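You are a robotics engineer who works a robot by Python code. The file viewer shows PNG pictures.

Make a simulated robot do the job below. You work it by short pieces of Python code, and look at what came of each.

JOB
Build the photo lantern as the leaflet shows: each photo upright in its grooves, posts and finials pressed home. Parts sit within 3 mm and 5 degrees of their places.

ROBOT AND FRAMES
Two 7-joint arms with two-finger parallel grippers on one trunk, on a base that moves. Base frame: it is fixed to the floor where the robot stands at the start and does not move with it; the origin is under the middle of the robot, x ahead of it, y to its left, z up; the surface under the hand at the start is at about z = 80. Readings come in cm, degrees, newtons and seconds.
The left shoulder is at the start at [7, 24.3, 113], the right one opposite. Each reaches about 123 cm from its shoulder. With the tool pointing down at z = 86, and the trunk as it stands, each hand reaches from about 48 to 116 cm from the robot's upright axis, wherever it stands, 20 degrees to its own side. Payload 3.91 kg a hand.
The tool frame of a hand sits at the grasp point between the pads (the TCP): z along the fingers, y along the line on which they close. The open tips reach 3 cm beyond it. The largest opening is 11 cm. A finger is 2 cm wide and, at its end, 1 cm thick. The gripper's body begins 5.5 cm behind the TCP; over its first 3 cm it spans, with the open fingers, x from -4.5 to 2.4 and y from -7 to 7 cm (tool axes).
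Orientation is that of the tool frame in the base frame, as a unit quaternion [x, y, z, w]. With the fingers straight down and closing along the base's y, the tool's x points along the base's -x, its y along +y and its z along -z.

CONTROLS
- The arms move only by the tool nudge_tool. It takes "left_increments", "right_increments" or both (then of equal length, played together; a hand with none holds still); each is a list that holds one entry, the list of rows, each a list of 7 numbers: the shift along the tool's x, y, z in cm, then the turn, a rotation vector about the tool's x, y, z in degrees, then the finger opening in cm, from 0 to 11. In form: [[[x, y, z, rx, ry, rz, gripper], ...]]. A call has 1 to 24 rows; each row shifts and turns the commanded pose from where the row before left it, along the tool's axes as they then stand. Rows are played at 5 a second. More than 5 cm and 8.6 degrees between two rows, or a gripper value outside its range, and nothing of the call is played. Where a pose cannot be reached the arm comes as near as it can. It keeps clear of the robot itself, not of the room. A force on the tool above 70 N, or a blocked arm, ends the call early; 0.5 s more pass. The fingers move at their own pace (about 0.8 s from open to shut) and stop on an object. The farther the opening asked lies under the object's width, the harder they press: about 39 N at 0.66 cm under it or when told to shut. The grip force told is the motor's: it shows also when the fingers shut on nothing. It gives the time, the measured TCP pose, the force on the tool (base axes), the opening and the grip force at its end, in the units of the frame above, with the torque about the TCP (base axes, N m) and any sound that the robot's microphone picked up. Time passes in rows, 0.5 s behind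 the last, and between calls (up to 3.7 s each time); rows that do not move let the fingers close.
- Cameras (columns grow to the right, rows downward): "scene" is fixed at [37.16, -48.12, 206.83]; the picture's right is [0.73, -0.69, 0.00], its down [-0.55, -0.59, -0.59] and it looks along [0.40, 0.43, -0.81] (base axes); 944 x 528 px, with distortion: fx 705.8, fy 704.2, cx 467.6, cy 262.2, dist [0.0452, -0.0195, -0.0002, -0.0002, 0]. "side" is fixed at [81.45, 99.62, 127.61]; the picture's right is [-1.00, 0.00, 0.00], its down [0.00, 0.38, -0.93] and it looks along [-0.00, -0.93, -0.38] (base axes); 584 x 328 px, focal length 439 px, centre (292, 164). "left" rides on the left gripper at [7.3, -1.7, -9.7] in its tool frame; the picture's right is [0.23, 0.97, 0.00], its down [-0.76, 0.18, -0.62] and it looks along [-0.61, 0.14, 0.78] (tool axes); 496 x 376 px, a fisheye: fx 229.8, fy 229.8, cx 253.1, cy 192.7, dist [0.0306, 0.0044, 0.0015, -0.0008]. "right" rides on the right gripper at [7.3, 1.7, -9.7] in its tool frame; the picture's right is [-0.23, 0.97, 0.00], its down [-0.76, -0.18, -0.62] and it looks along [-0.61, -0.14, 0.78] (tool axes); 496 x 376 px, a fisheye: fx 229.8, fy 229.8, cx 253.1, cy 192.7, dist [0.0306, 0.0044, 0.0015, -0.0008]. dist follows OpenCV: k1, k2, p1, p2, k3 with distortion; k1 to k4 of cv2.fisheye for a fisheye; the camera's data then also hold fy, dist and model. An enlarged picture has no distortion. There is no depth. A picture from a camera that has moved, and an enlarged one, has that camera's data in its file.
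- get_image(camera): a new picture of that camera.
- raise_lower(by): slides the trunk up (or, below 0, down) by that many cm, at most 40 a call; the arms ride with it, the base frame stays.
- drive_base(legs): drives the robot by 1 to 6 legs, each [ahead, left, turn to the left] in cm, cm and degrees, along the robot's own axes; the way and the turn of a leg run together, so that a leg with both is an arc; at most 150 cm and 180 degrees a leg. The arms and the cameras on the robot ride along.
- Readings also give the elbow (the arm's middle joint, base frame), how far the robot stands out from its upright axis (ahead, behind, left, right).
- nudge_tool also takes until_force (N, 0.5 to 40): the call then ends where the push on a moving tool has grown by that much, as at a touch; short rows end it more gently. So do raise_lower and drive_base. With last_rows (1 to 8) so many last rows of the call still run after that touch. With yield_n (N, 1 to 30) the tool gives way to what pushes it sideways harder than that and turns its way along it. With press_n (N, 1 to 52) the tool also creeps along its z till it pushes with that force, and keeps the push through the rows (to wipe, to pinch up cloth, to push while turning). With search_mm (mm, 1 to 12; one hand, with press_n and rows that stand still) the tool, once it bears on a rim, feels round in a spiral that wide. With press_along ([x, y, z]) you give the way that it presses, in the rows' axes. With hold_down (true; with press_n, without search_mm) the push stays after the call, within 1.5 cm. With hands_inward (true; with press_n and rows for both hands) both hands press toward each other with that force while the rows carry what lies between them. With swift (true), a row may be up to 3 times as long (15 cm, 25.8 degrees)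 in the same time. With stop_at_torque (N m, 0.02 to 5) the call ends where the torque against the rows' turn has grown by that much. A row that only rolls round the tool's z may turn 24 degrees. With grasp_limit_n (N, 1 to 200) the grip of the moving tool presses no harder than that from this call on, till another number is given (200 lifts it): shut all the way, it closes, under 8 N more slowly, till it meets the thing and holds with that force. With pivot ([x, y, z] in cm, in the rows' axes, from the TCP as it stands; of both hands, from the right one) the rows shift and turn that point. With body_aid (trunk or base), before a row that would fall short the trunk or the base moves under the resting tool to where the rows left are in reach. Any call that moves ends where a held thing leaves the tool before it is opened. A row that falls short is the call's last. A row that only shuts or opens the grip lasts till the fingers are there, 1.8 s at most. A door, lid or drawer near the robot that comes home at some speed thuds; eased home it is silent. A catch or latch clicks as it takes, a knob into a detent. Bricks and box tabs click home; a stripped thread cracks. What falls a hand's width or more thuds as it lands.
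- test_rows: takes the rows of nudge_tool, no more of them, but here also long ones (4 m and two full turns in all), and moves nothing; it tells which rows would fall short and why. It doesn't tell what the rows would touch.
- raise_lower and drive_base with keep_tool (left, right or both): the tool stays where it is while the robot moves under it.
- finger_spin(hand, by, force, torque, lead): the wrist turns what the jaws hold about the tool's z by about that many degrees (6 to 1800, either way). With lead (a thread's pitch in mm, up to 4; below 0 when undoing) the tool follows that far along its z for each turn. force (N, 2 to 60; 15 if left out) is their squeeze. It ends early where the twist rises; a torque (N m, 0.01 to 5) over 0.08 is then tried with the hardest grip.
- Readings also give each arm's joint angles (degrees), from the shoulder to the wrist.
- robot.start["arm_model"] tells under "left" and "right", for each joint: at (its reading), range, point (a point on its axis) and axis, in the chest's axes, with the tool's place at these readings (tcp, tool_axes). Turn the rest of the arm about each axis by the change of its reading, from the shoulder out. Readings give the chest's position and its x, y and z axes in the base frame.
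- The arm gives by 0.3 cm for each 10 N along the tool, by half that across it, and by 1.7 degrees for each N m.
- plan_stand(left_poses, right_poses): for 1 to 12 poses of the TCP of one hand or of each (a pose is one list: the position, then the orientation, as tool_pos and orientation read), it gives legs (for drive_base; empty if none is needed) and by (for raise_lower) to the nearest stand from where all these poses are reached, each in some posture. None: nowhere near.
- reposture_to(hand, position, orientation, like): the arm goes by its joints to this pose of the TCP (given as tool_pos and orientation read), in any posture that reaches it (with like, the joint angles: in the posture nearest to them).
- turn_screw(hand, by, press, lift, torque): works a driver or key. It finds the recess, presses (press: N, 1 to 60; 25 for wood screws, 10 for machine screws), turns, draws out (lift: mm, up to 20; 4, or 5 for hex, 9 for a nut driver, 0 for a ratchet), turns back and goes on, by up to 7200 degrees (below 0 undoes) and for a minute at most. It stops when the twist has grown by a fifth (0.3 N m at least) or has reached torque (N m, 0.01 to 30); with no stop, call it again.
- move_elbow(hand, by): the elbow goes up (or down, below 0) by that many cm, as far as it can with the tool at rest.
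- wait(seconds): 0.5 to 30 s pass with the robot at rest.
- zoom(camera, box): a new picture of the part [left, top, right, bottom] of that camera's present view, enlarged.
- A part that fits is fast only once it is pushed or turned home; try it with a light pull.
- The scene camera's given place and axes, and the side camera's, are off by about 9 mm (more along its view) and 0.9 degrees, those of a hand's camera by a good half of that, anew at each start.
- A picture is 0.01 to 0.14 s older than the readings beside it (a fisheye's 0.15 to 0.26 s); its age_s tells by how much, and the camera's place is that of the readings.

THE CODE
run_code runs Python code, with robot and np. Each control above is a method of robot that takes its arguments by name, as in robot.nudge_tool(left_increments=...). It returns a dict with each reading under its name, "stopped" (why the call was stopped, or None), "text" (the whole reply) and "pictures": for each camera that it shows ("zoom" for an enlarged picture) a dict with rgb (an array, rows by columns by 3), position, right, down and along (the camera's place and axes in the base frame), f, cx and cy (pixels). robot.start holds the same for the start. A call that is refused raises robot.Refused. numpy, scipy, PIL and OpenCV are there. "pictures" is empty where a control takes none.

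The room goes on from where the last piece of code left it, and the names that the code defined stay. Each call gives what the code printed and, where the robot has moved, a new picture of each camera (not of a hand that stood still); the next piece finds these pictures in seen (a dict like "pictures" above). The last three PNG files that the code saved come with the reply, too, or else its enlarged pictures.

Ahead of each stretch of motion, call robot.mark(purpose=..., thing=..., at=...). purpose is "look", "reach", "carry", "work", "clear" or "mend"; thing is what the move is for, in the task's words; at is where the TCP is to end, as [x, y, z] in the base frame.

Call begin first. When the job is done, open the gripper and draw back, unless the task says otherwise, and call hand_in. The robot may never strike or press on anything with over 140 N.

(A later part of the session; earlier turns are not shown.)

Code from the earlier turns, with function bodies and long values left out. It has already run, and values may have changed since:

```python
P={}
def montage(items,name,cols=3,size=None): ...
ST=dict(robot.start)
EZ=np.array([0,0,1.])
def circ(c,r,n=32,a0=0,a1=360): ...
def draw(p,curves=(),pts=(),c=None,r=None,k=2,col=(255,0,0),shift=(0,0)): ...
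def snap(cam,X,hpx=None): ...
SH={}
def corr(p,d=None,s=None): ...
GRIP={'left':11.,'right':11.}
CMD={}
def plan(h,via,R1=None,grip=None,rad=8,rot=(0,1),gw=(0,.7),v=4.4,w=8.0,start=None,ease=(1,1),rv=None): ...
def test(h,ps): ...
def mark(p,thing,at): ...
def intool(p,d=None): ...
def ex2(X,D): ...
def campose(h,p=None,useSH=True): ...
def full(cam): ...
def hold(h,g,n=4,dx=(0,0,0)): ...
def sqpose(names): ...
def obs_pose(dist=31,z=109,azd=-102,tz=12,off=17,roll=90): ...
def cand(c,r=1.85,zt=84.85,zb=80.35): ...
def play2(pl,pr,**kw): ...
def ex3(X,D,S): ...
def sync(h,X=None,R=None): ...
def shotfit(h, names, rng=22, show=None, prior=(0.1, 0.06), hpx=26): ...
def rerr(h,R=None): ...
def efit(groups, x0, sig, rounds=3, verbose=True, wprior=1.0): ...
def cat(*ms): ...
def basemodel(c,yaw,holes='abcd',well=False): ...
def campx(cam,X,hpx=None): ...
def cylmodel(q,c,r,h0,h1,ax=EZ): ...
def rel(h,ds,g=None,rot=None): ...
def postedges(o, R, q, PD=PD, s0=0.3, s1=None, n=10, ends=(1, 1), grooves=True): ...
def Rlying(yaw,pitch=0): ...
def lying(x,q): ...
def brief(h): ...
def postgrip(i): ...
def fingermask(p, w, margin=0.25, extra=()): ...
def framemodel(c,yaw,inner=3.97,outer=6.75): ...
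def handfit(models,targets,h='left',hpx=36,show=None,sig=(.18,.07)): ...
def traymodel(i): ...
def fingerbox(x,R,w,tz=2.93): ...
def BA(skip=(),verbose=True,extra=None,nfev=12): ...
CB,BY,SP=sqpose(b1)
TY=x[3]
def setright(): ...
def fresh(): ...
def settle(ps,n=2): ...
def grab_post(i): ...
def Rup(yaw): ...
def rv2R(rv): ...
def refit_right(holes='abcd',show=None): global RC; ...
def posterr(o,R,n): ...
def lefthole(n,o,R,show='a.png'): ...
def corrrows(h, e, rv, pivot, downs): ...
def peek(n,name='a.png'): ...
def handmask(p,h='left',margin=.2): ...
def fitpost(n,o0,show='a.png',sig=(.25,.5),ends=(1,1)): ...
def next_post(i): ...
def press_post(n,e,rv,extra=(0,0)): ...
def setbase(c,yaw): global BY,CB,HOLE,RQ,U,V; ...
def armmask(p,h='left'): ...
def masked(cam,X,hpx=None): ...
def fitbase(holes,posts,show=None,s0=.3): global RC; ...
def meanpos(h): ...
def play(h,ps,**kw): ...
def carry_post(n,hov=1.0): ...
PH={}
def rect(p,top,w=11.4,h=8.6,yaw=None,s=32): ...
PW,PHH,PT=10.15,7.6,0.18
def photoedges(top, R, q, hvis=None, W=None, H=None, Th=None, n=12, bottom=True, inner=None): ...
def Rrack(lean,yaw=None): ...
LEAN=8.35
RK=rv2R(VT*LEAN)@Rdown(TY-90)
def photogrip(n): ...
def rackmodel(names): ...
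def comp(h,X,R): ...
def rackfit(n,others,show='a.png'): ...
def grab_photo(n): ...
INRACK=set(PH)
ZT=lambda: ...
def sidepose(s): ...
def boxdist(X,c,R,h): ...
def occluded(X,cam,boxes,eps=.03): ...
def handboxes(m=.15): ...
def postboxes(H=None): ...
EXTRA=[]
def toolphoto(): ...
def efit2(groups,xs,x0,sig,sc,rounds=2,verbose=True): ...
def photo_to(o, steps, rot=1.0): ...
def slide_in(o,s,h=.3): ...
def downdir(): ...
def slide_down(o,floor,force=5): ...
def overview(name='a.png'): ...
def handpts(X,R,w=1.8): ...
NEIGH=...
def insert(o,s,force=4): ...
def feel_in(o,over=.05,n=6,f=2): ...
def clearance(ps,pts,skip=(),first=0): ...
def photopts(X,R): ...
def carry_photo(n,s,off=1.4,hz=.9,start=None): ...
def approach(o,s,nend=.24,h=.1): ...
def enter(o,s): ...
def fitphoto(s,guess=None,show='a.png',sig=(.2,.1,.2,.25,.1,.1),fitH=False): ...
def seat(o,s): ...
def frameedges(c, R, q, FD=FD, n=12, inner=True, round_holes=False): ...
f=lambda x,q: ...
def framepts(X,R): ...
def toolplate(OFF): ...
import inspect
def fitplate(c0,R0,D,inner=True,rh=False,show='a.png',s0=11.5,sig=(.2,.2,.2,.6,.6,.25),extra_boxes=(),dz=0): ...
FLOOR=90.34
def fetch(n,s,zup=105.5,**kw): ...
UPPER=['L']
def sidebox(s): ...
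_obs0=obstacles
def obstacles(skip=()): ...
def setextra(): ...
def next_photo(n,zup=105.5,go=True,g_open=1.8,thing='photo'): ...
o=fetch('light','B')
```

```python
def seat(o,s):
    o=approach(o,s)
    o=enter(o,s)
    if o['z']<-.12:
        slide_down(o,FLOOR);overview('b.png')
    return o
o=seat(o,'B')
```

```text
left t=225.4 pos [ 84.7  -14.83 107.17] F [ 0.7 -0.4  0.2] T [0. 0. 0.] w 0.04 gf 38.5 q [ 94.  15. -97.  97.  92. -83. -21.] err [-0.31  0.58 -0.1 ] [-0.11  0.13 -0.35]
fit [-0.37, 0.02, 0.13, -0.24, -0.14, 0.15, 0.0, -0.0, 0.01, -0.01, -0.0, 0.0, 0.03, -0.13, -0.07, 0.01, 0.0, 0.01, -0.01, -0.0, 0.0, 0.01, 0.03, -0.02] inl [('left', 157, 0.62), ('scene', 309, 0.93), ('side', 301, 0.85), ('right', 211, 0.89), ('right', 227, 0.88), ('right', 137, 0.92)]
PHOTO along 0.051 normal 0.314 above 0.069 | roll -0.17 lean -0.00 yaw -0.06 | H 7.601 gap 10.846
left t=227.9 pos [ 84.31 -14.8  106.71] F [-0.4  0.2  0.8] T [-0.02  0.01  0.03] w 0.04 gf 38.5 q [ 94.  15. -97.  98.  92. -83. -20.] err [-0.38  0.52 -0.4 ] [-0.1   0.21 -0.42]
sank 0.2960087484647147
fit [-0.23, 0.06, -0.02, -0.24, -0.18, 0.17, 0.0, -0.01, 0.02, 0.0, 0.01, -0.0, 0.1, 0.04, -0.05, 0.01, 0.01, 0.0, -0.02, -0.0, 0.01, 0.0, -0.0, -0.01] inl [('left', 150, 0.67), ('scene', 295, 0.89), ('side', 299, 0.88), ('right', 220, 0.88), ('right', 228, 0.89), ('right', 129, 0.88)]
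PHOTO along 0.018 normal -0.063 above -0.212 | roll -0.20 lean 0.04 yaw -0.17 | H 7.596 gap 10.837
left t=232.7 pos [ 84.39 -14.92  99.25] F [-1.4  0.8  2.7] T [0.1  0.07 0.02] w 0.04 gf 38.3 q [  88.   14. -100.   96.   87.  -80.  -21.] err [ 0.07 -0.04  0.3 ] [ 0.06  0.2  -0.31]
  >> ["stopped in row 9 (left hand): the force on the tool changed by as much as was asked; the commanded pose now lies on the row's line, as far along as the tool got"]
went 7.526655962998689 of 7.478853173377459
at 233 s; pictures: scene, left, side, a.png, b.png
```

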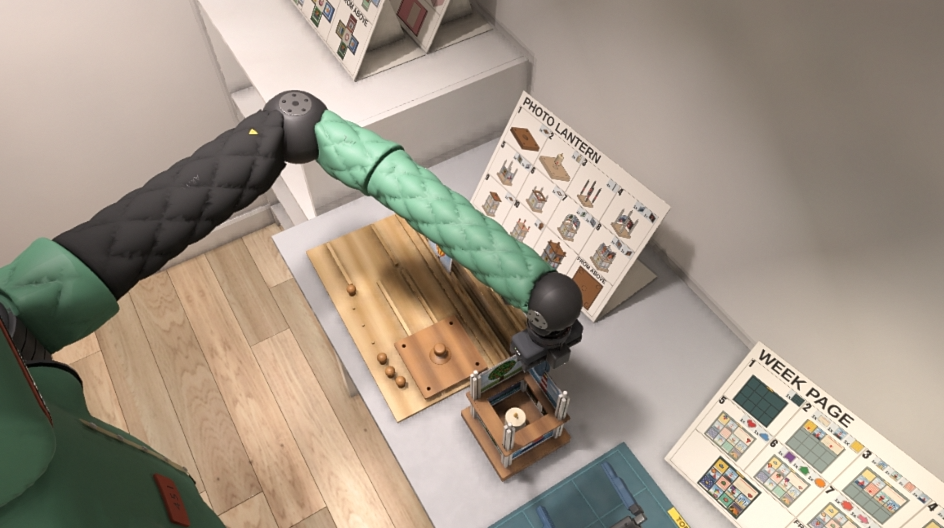

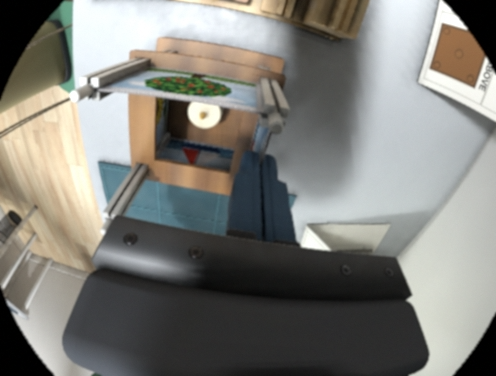

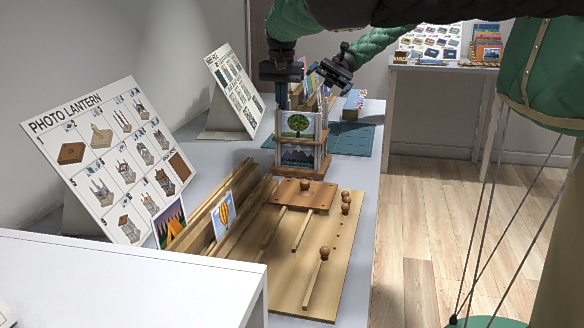

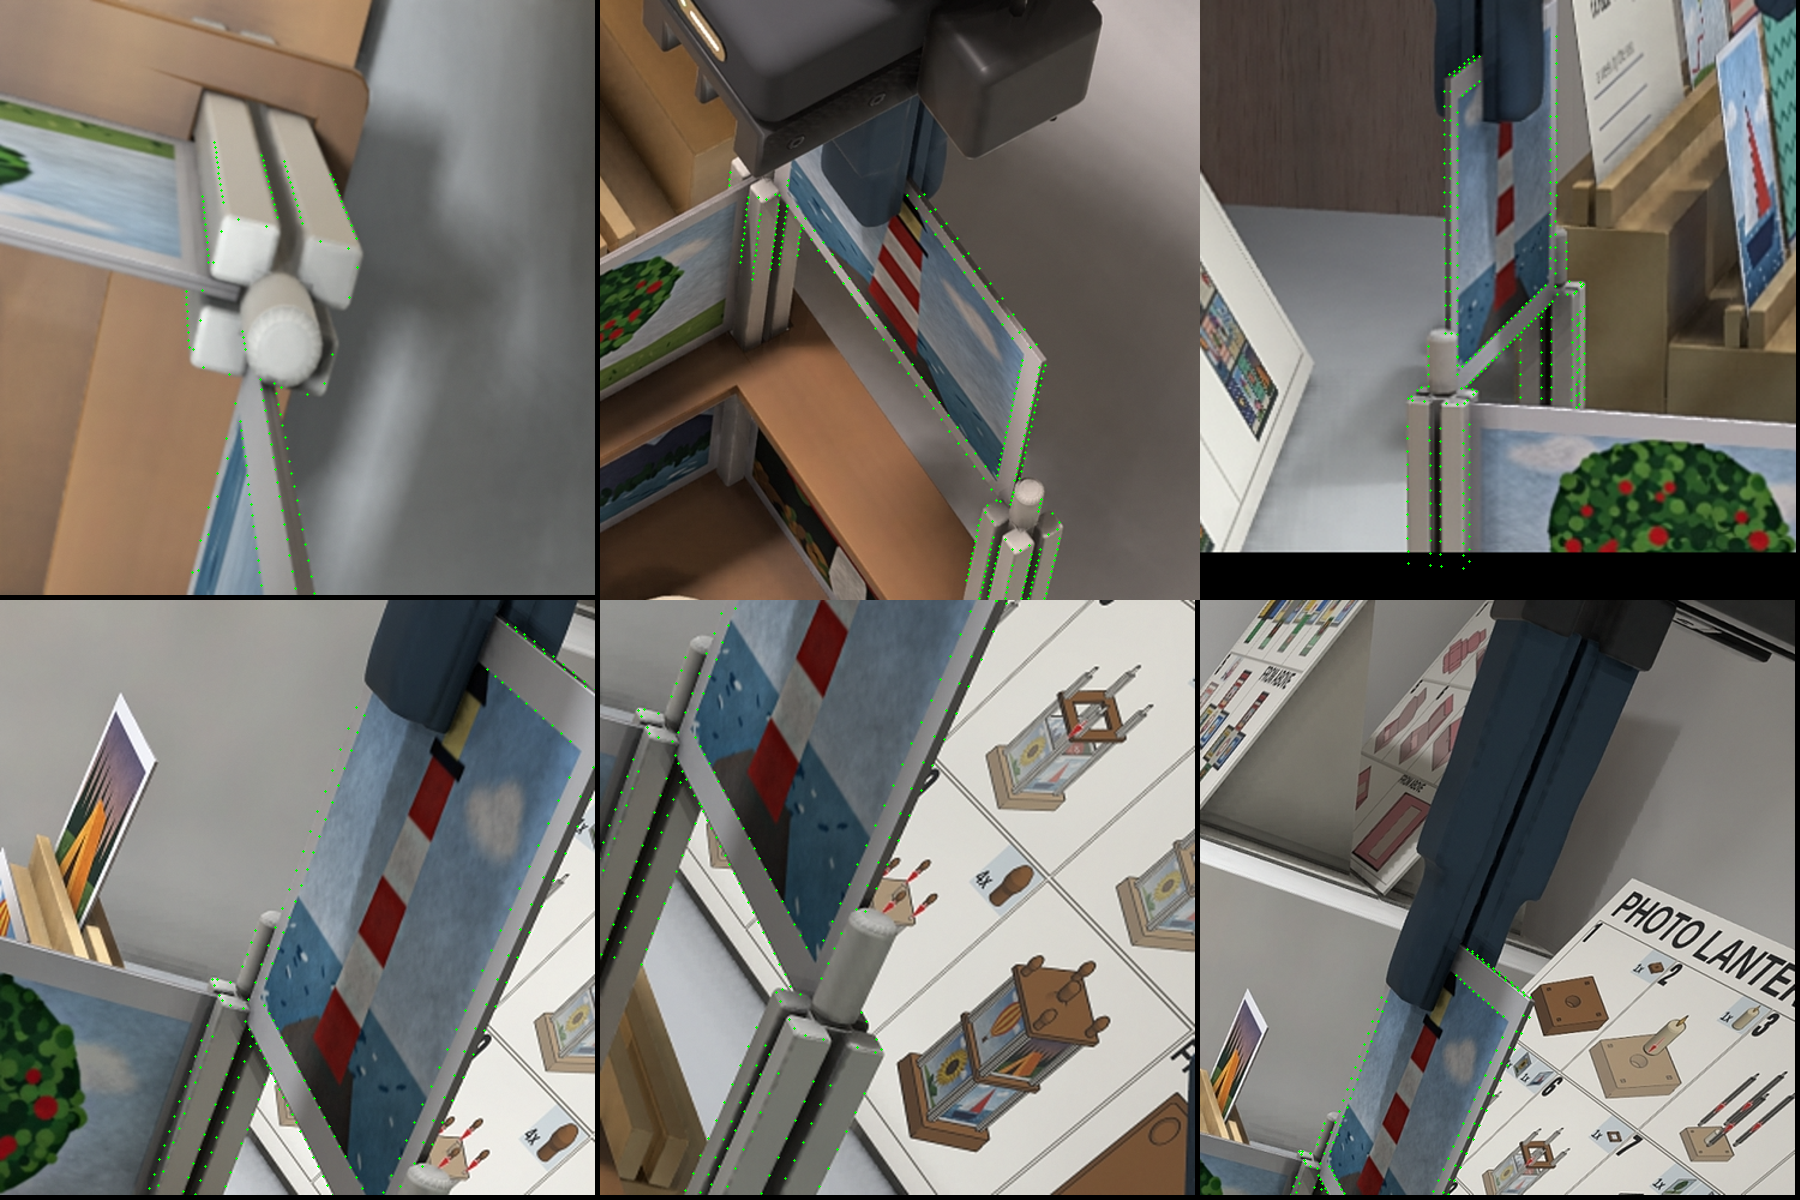

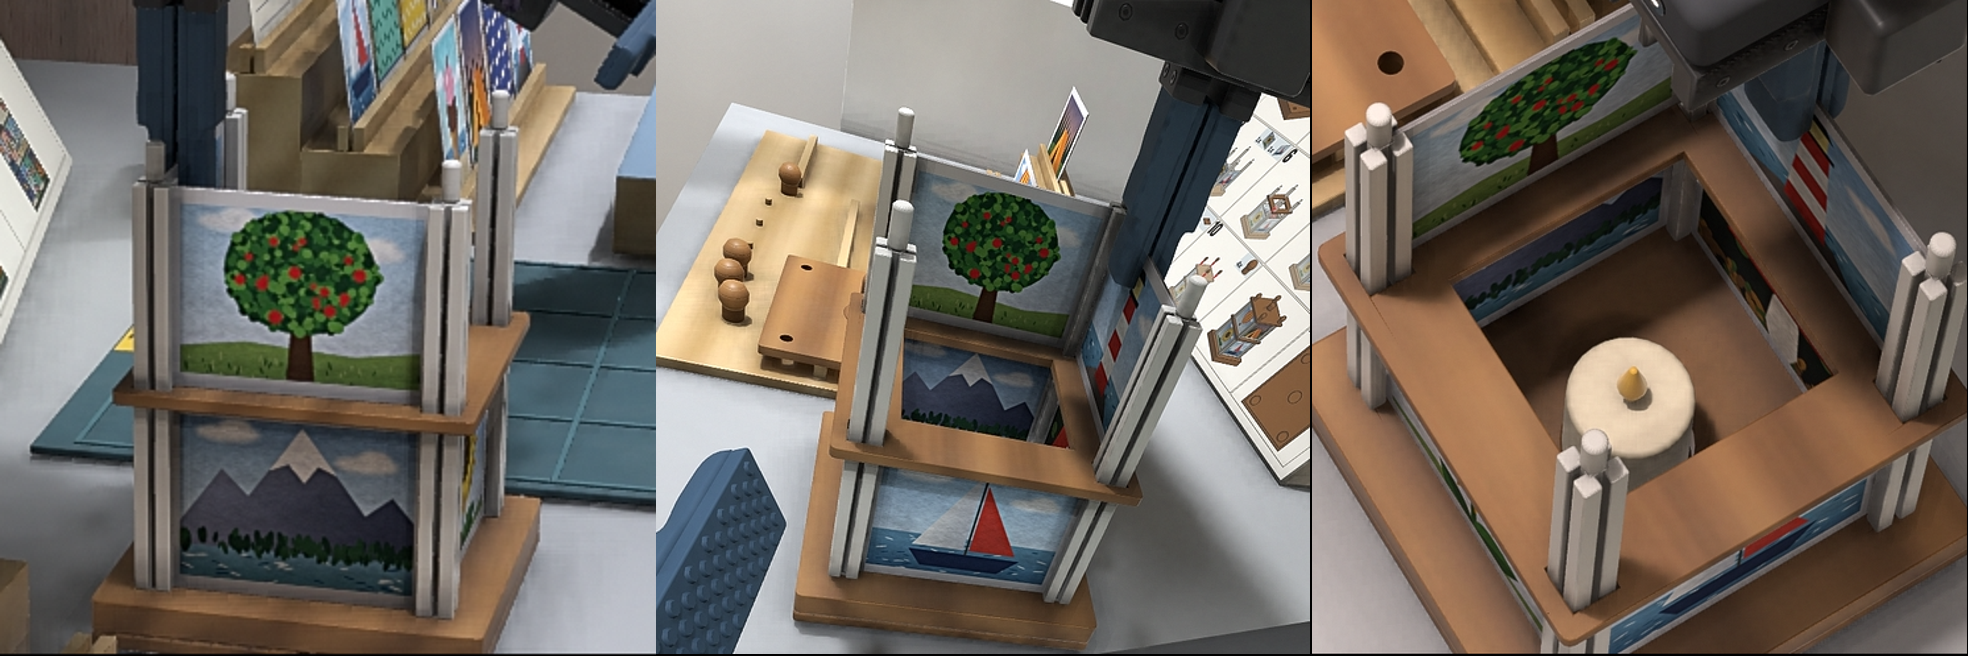

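```python
UPPER.append('B');setextra()
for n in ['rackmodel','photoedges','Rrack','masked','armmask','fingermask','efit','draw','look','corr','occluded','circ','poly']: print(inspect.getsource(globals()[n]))
print(PH,LEAN,TY,RK)
print({k:v for k,v in P.items() if 'roof' in k or 'fin' in k})
```

```text
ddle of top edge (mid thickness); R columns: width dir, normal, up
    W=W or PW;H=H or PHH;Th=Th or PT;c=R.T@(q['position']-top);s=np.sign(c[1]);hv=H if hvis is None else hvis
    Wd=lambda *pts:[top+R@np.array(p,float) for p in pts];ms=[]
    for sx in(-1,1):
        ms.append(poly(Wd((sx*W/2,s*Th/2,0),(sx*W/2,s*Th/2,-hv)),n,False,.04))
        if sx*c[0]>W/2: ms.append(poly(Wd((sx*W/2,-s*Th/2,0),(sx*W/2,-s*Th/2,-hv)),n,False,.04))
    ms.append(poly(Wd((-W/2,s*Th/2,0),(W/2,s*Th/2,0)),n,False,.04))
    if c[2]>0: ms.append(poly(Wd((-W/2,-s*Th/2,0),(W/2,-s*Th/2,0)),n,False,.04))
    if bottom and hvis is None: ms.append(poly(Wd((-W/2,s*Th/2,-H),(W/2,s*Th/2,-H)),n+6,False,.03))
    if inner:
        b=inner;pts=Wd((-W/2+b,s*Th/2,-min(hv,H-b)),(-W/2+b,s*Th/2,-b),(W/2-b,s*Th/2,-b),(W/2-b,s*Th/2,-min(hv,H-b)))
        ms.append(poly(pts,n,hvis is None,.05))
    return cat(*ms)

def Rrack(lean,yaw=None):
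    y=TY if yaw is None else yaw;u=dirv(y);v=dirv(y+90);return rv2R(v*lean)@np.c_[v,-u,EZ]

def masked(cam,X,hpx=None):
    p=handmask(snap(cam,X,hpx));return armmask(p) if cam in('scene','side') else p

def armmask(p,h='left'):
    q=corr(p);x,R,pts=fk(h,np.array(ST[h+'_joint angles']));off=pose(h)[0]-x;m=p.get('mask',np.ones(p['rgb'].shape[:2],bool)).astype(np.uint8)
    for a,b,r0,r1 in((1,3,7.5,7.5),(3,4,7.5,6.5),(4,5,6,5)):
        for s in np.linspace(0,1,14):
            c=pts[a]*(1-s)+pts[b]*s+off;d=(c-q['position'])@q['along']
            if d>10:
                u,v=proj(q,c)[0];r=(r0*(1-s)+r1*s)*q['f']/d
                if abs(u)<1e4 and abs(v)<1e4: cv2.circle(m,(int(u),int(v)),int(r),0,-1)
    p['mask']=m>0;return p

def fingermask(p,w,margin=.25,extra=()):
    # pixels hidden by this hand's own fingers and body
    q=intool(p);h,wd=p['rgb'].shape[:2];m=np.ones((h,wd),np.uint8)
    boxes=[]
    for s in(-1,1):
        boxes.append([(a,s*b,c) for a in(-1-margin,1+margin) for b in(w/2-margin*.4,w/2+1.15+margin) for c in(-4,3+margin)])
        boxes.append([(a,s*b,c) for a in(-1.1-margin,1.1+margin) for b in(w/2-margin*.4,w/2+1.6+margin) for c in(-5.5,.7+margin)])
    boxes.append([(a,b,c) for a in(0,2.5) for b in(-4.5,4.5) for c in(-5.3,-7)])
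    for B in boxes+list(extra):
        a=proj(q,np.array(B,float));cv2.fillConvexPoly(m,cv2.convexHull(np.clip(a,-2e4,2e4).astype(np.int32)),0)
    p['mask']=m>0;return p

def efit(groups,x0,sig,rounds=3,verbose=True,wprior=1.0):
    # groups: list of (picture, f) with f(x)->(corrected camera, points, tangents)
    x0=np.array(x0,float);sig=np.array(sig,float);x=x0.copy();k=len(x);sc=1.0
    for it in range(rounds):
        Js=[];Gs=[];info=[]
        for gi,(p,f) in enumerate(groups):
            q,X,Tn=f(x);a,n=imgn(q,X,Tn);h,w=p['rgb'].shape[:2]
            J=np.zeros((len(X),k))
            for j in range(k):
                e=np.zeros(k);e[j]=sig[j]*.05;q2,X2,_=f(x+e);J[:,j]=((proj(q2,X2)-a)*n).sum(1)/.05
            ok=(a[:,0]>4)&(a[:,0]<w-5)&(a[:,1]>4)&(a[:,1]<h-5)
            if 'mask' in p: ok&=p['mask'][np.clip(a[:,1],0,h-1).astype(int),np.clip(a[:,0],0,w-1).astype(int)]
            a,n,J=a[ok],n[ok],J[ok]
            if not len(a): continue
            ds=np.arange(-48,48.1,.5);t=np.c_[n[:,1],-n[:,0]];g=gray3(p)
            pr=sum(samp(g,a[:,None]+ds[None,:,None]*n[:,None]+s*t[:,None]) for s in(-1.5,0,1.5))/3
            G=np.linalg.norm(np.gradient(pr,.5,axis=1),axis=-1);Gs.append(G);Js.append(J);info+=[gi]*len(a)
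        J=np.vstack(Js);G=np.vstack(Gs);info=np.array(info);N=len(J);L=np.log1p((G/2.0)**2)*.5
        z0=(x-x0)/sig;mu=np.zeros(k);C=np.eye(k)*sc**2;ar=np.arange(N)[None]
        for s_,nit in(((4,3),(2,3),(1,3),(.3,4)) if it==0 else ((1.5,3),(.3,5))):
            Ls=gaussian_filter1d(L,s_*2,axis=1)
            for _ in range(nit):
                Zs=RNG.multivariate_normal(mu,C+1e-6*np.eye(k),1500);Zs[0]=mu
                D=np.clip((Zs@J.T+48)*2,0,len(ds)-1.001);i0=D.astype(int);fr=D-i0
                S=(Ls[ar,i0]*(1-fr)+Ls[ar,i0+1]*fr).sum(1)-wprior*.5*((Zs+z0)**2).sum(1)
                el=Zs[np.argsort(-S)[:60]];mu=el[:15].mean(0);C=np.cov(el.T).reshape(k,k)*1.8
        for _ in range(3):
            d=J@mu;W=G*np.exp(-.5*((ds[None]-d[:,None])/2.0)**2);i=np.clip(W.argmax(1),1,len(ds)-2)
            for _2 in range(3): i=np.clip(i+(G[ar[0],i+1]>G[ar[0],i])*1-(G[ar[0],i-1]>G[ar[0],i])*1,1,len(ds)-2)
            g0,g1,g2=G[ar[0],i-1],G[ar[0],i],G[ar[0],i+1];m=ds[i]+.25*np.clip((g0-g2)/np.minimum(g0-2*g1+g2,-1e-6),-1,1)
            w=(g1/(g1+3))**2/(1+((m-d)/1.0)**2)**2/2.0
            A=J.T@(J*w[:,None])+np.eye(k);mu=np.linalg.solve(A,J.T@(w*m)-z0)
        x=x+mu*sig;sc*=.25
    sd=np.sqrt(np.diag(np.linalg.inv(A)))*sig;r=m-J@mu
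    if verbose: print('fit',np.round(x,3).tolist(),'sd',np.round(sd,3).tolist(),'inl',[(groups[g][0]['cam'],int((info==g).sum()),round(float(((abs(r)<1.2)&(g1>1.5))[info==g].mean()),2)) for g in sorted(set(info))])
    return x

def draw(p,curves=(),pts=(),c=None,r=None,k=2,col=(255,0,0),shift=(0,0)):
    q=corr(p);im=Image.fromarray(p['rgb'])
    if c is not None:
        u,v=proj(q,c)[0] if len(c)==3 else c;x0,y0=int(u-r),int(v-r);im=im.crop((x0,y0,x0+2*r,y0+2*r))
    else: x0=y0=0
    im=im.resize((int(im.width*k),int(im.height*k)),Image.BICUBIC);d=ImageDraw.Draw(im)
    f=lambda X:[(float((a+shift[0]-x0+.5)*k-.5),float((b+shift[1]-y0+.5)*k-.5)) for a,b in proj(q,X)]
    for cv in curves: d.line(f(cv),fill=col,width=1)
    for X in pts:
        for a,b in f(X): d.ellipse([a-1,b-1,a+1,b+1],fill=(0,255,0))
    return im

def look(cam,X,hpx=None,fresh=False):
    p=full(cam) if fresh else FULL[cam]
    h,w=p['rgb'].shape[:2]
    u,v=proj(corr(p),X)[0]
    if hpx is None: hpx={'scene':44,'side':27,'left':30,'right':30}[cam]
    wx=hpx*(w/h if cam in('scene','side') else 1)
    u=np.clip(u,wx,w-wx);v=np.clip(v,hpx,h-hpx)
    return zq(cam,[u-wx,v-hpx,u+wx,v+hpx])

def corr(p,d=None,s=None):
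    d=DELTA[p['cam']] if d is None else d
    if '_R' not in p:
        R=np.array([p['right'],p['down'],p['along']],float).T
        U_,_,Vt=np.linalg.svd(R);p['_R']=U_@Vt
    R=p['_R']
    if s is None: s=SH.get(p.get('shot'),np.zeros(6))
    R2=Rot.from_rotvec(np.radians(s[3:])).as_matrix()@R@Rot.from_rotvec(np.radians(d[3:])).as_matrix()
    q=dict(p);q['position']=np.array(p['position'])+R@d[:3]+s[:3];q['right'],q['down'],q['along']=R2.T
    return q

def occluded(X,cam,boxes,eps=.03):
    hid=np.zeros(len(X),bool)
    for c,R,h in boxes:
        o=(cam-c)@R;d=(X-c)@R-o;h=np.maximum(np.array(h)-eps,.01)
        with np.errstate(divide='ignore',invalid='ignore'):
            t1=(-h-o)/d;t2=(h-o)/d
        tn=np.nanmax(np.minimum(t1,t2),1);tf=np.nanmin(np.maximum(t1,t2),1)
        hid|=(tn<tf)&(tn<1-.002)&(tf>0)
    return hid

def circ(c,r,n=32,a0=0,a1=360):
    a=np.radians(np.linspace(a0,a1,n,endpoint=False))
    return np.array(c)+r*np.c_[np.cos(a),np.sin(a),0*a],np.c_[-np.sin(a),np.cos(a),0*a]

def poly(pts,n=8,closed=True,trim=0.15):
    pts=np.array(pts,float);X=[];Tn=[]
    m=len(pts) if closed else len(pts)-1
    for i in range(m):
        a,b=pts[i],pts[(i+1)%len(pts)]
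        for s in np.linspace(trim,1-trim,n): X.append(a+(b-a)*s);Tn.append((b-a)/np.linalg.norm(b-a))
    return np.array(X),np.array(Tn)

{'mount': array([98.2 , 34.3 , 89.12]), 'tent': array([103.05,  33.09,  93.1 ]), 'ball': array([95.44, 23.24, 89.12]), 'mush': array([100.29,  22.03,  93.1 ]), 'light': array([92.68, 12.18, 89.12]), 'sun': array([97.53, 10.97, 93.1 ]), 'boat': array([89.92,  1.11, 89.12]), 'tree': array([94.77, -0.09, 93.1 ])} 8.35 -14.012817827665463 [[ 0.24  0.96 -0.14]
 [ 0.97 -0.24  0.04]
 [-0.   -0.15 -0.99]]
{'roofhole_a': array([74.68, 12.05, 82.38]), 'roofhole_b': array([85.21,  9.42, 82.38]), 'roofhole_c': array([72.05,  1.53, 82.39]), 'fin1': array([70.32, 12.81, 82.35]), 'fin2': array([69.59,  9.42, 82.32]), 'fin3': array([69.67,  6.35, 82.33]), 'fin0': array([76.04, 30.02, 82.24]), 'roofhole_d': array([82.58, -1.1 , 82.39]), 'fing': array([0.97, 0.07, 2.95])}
at 233 s; pictures: none, as the robot has not moved
```

```python
RC0=np.mean([P['roofhole_'+k] for k in 'abcd'],0)
RD=dict(out=6.8,inn=0,h=.38,t=.65)
def lanternboxes():
    return postboxes()+[(CB+[0,0,7.9],Rup(BY),(5.5,5.5,7.85)),(CB+[0,0,7.85],Rup(BY),(6.8,6.8,.3)),(CB-[0,0,1],Rup(BY),(7.5,7.5,1))]
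def fittray(names,show='a.png',roof=True):
    pics=[armmask(snap('scene',RC0,60)),armmask(snap('side',RC0,30)),snap('right',RC0+[-3,0,0],30)]+[armmask(snap('side',PH[n]-[0,0,2],27)) for n in names]+[snap('right',PH['tent']-[0,0,2],30)]
    def mv(x,X): return (X-RC0)@rv2R([0,0,x[2]]).T+RC0+[x[0],x[1],0]
    gs=[]
    for p in pics:
        q0=corr(p);ms=[frameedges(RC0,Rup(TY),q0,RD,n=24,inner=False,round_holes=True)] if roof else []
        ms+=[photoedges(PH[n],Rrack(LEAN),q0,n=16,hvis=5.5,inner=.585) for n in names]
        X,Tn=cat(*ms);k=~occluded(X,q0['position'],lanternboxes()+handboxes()+[(RC0+[0,0,1.7],np.eye(3),(1.1,1.1,1.7))]);X,Tn=X[k],Tn[k]
        gs.append((p,lambda x,q0=q0,X=X,Tn=Tn:(q0,mv(x,X),Tn)))
    x=efit2(gs,np.zeros(3),np.zeros(3),[.3,.3,.6],1.0,rounds=3)
    montage([draw(p,pts=[f(x)[1]],k=1) for p,f in gs],show,3)
    return x,mv
xt,mv=fittray(['ball','tent'])
```

```text
fit [-0.09, 0.05, 0.03] inl [('scene', 219, 0.42), ('side', 219, 0.59), ('right', 89, 0.53), ('side', 167, 0.89), ('side', 153, 0.89), ('right', 191, 0.85)]
at 233 s; pictures: none, as the robot has not moved
```

```python
def fittray(names,show='a.png',roof=True,sig=(.3,.3,.6)):
    pics=[armmask(snap('scene',RC0,52)),armmask(snap('side',RC0,27)),snap('right',RC0+[-3,0,0],30)]+[armmask(snap('side',PH[n]-[0,0,2],27)) for n in names]+[snap('right',PH['tent']-[0,0,2],30)]
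    cs=[RC0,RC0,None]+[PH[n]-[0,0,2] for n in names]+[None]
    def mv(x,X): return (X-RC0)@rv2R([0,0,x[2]]).T+RC0+[x[0],x[1],0]
    gs=[]
    for p in pics:
        q0=corr(p);ms=[frameedges(RC0,Rup(TY),q0,RD,n=24,inner=False,round_holes=True)] if roof else []
        ms+=[photoedges(PH[n],Rrack(LEAN),q0,n=16,hvis=5.5,inner=.585) for n in names]
        X,Tn=cat(*ms);k=~occluded(X,q0['position'],lanternboxes()+handboxes()+[(RC0+[0,0,1.7],np.eye(3),(1.1,1.1,1.7))]);X,Tn=X[k],Tn[k]
        gs.append((p,lambda x,q0=q0,X=X,Tn=Tn:(q0,mv(x,X),Tn)))
    x=efit2(gs,np.zeros(3),np.zeros(3),sig,1.0,rounds=3)
    montage([draw(p,pts=[f(x)[1]],k=1.2,c=c,r=262) for (p,f),c in zip(gs,cs)],show,3)
    return x,mv
xt,mv=fittray(['ball','tent'])
```

```text
fit [-0.09, 0.05, 0.03] inl [('scene', 219, 0.45), ('side', 219, 0.57), ('right', 89, 0.57), ('side', 167, 0.89), ('side', 153, 0.89), ('right', 191, 0.85)]
at 233 s; pictures: a.png
```

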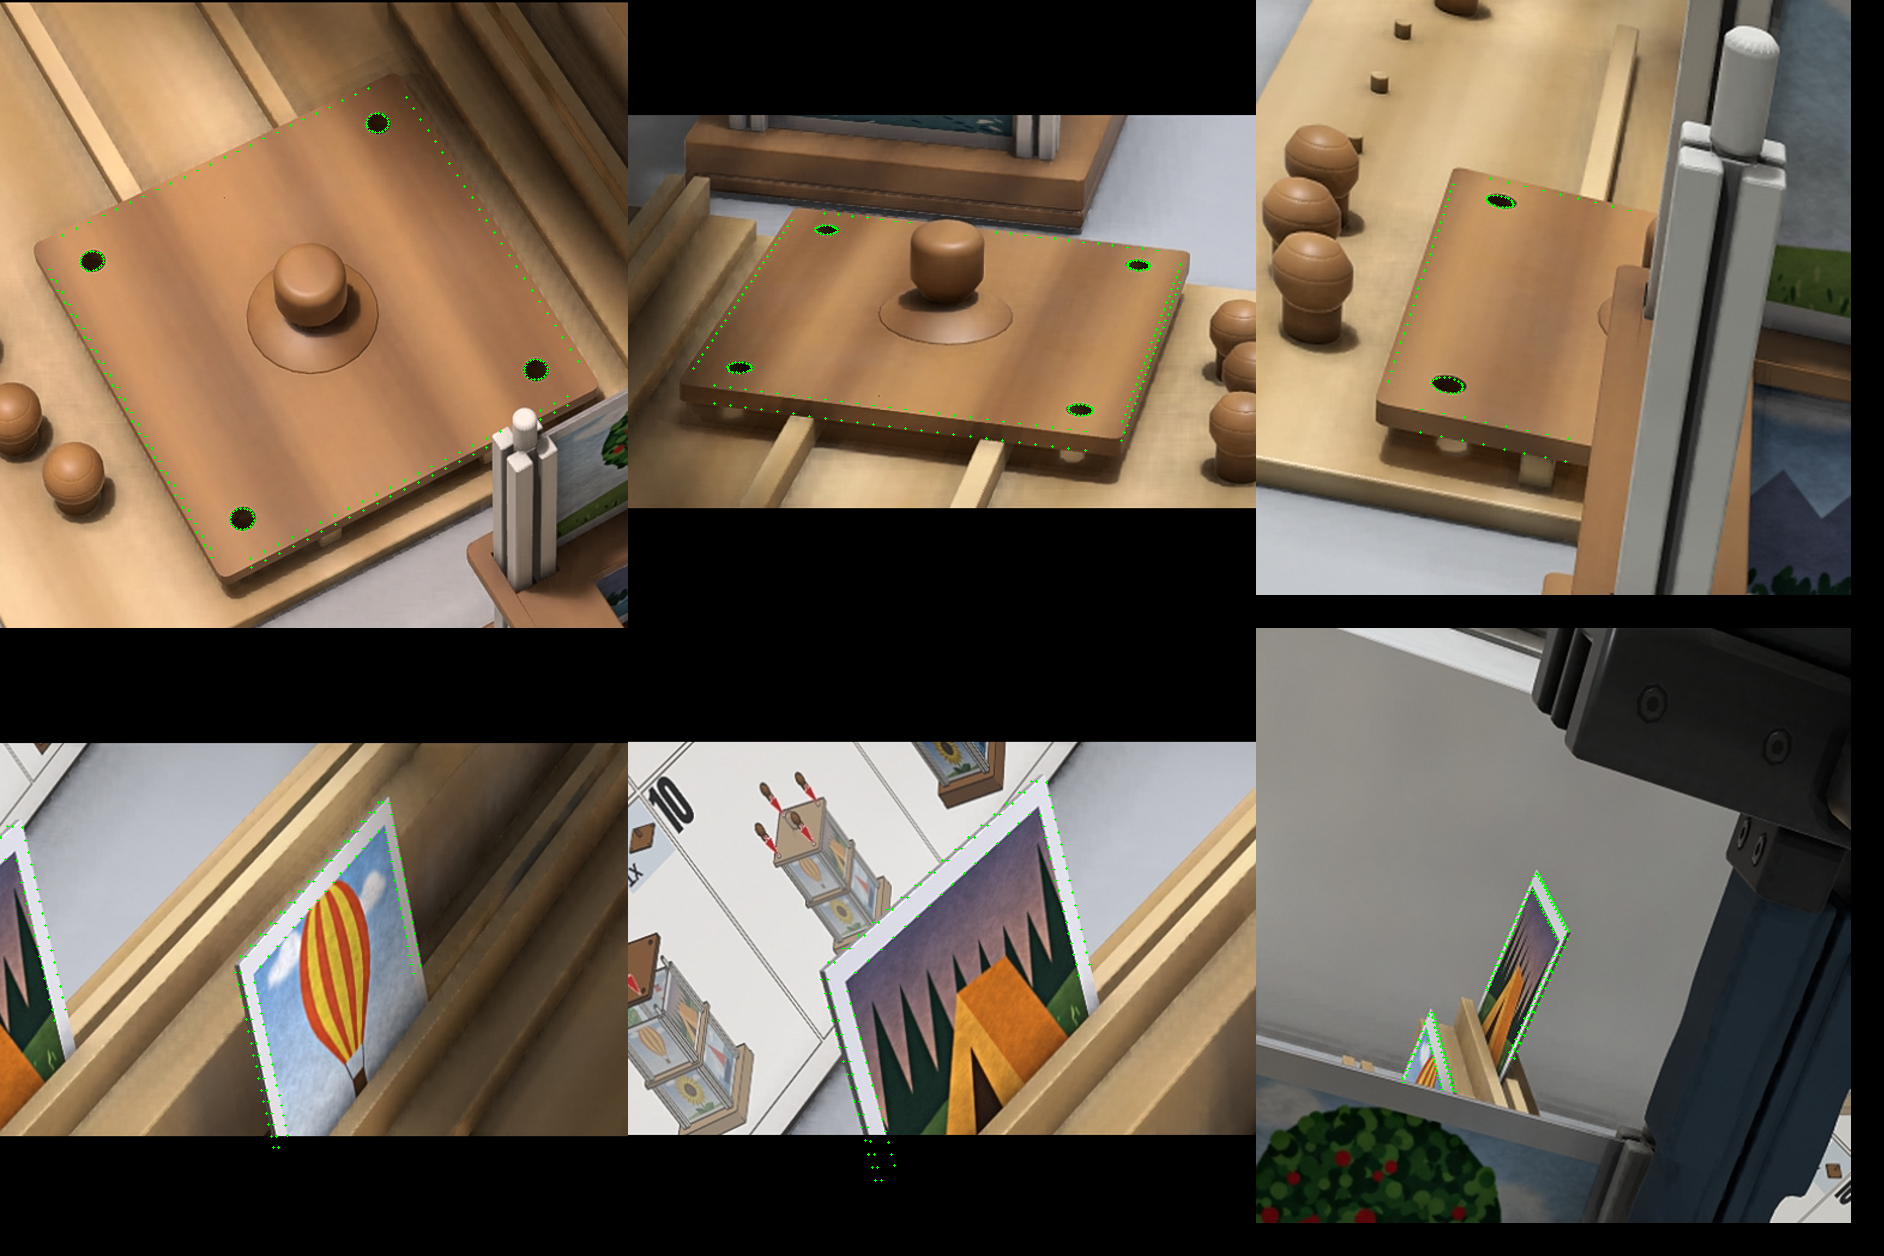

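```python
for n in ('ball','tent'): PH[n]=mv(xt,PH[n][None])[0]
RC0=mv(xt,RC0[None])[0]
pics=[armmask(snap('scene',RC0,52)),armmask(snap('side',RC0,27)),snap('right',RC0+[-3,0,0],30)]
def roofm(x,q0):
    c=RC0+x[:3];D=dict(out=7.0+x[4],inn=0,h=.38+x[5],t=.6+x[6])
    return cat(frameedges(c,Rup(TY+x[3]),q0,D,n=24,inner=False,round_holes=True),circ(c,2.1+x[7],40))
gs=[]
for p in pics:
    q0=corr(p);X,_=roofm(np.zeros(8),q0);k=~occluded(X,q0['position'],lanternboxes()+[(RC0+[0,0,2.2],np.eye(3),(1.1,1.1,1.1))])
    gs.append((p,lambda x,q0=q0,k=k:(q0,*[m[k] for m in roofm(x,q0)])))
x=efit2(gs,np.zeros(8),np.zeros(8),[.05,.05,.05,.2,.1,.04,.1,.15],1.0,rounds=3)
montage([draw(p,pts=[f(x)[1]],k=1.25,c=c,r=262) for (p,f),c in zip(gs,[RC0,RC0,None])],'a.png',3)
ROOF=RC0+x[:3];ROOFY=TY+x[3];RD=dict(out=7.0+x[4],inn=0,h=.38+x[5],t=.6+x[6]);print(ROOF,ROOFY,RD,2.1+x[7])
F0=[P['fin%d'%i] for i in range(4)]
fm=(F0[1]+F0[3])/2
pf=[snap('side',ROOF+[0,0,2],27),snap('side',fm,27),snap('right',fm,30),snap('scene',fm,44),snap('side',F0[0],27),snap('right',F0[0],30)]
cs=[ROOF+[0,0,2],fm,fm,fm,F0[0],F0[0]]
montage([draw(p,c=c,r=130,k=2.4) for p,c in zip(pf,cs)],'b.png',3)
```

```text
fit [0.01, -0.01, -0.0, -0.05, -0.0, 0.02, 0.01, 0.1] inl [('scene', 248, 1.0), ('side', 253, 0.94), ('right', 97, 0.62)]
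[78.55  5.51 82.39] -14.063334772916905 {'out': np.float64(6.996641154136387), 'inn': 0, 'h': np.float64(0.3951278554106892), 't': np.float64(0.6100745854112921)} 2.1989229104130734
at 233 s; pictures: a.png, b.png
```

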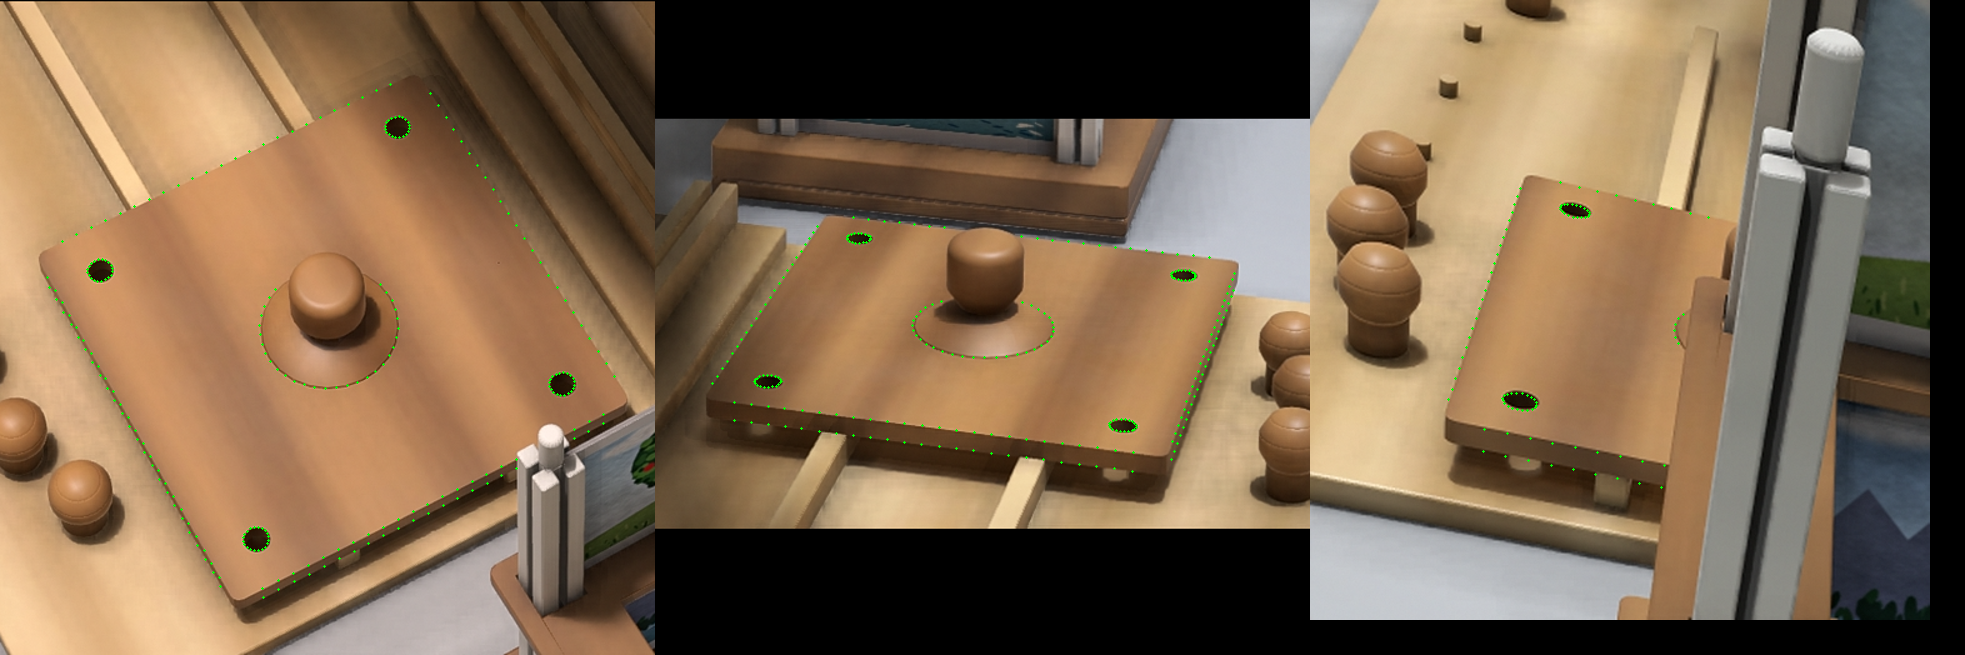

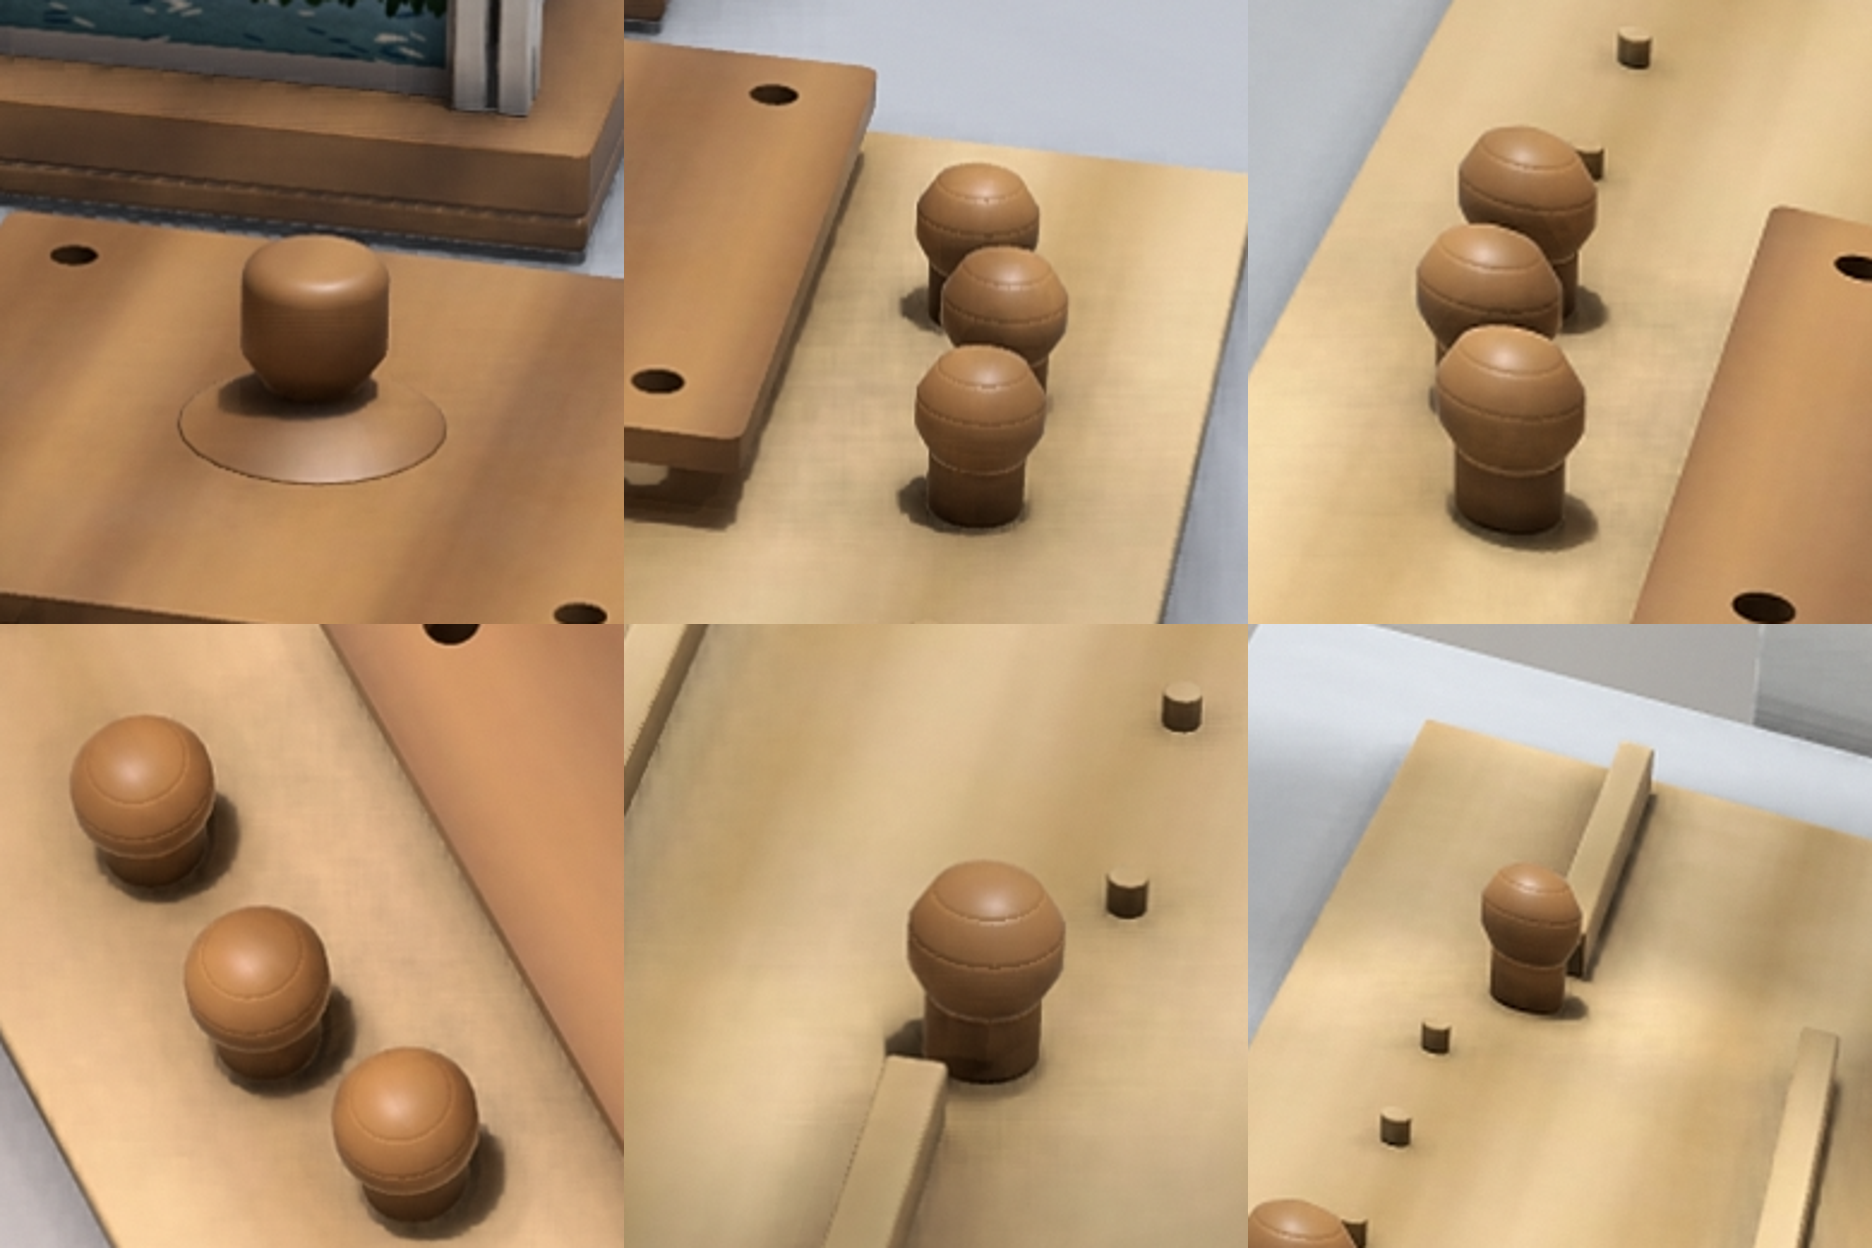

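```python
ps,t=carry_photo('ball','F',start=(photogrip('ball'),RK))
next_photo('ball')
print(SH[('left',ST['clock'])])
```

```text
tent 4.4 tent 4.5 tent 4.8 tent 6.1 tent 8.0 tent 11.4 tent 14.8 postc 16.1 pinc 12.3 upL 8.8 upL 5.7 upL 4.7 pind 4.6 pind 3.8 pind 1.5 upL 1.0
upB 1.9 upB 2.1 pinc 3.1 pinc 3.2 pinc 6.0 pinc 9.9 pinc 14.1 ball 14.3 ball 12.9 tent 12.3 tent 8.1 tent 5.1 ball 3.4 ball 2.5
left t=233.4 pos [ 84.42 -14.9   99.17] F [ 0.9 -0.1 -0.1] T [ 0.    0.   -0.04] w 1.82 gf 0.0 q [  88.   14. -100.   96.   87.  -80.  -21.] err [ 0.07  0.06 -0.06] [ 0.02  0.13 -0.25]
left t=236.6 pos [96.24 24.19 93.79] F [-0.3  0.   0.4] T [0.01 0.01 0.01] w 1.82 gf 0.0 q [  85.   41. -101.   88.   91.  -82.  -57.] err [0.02 0.08 0.08] [ 0.02  0.09 -0.21]
fit [0.058, 0.017, 0.017, -0.01, 0.015, 0.027] sd [0.013, 0.017, 0.013, 0.049, 0.045, 0.047] inl [('left', 92, 0.78), ('left', 90, 0.97)]
vis err [0.09 0.08 0.1 ] [ 0.01  0.1  -0.18]
[ 0.06  0.02  0.02 -0.01  0.01  0.03]
at 237 s; pictures: scene, left, side, a.png
```

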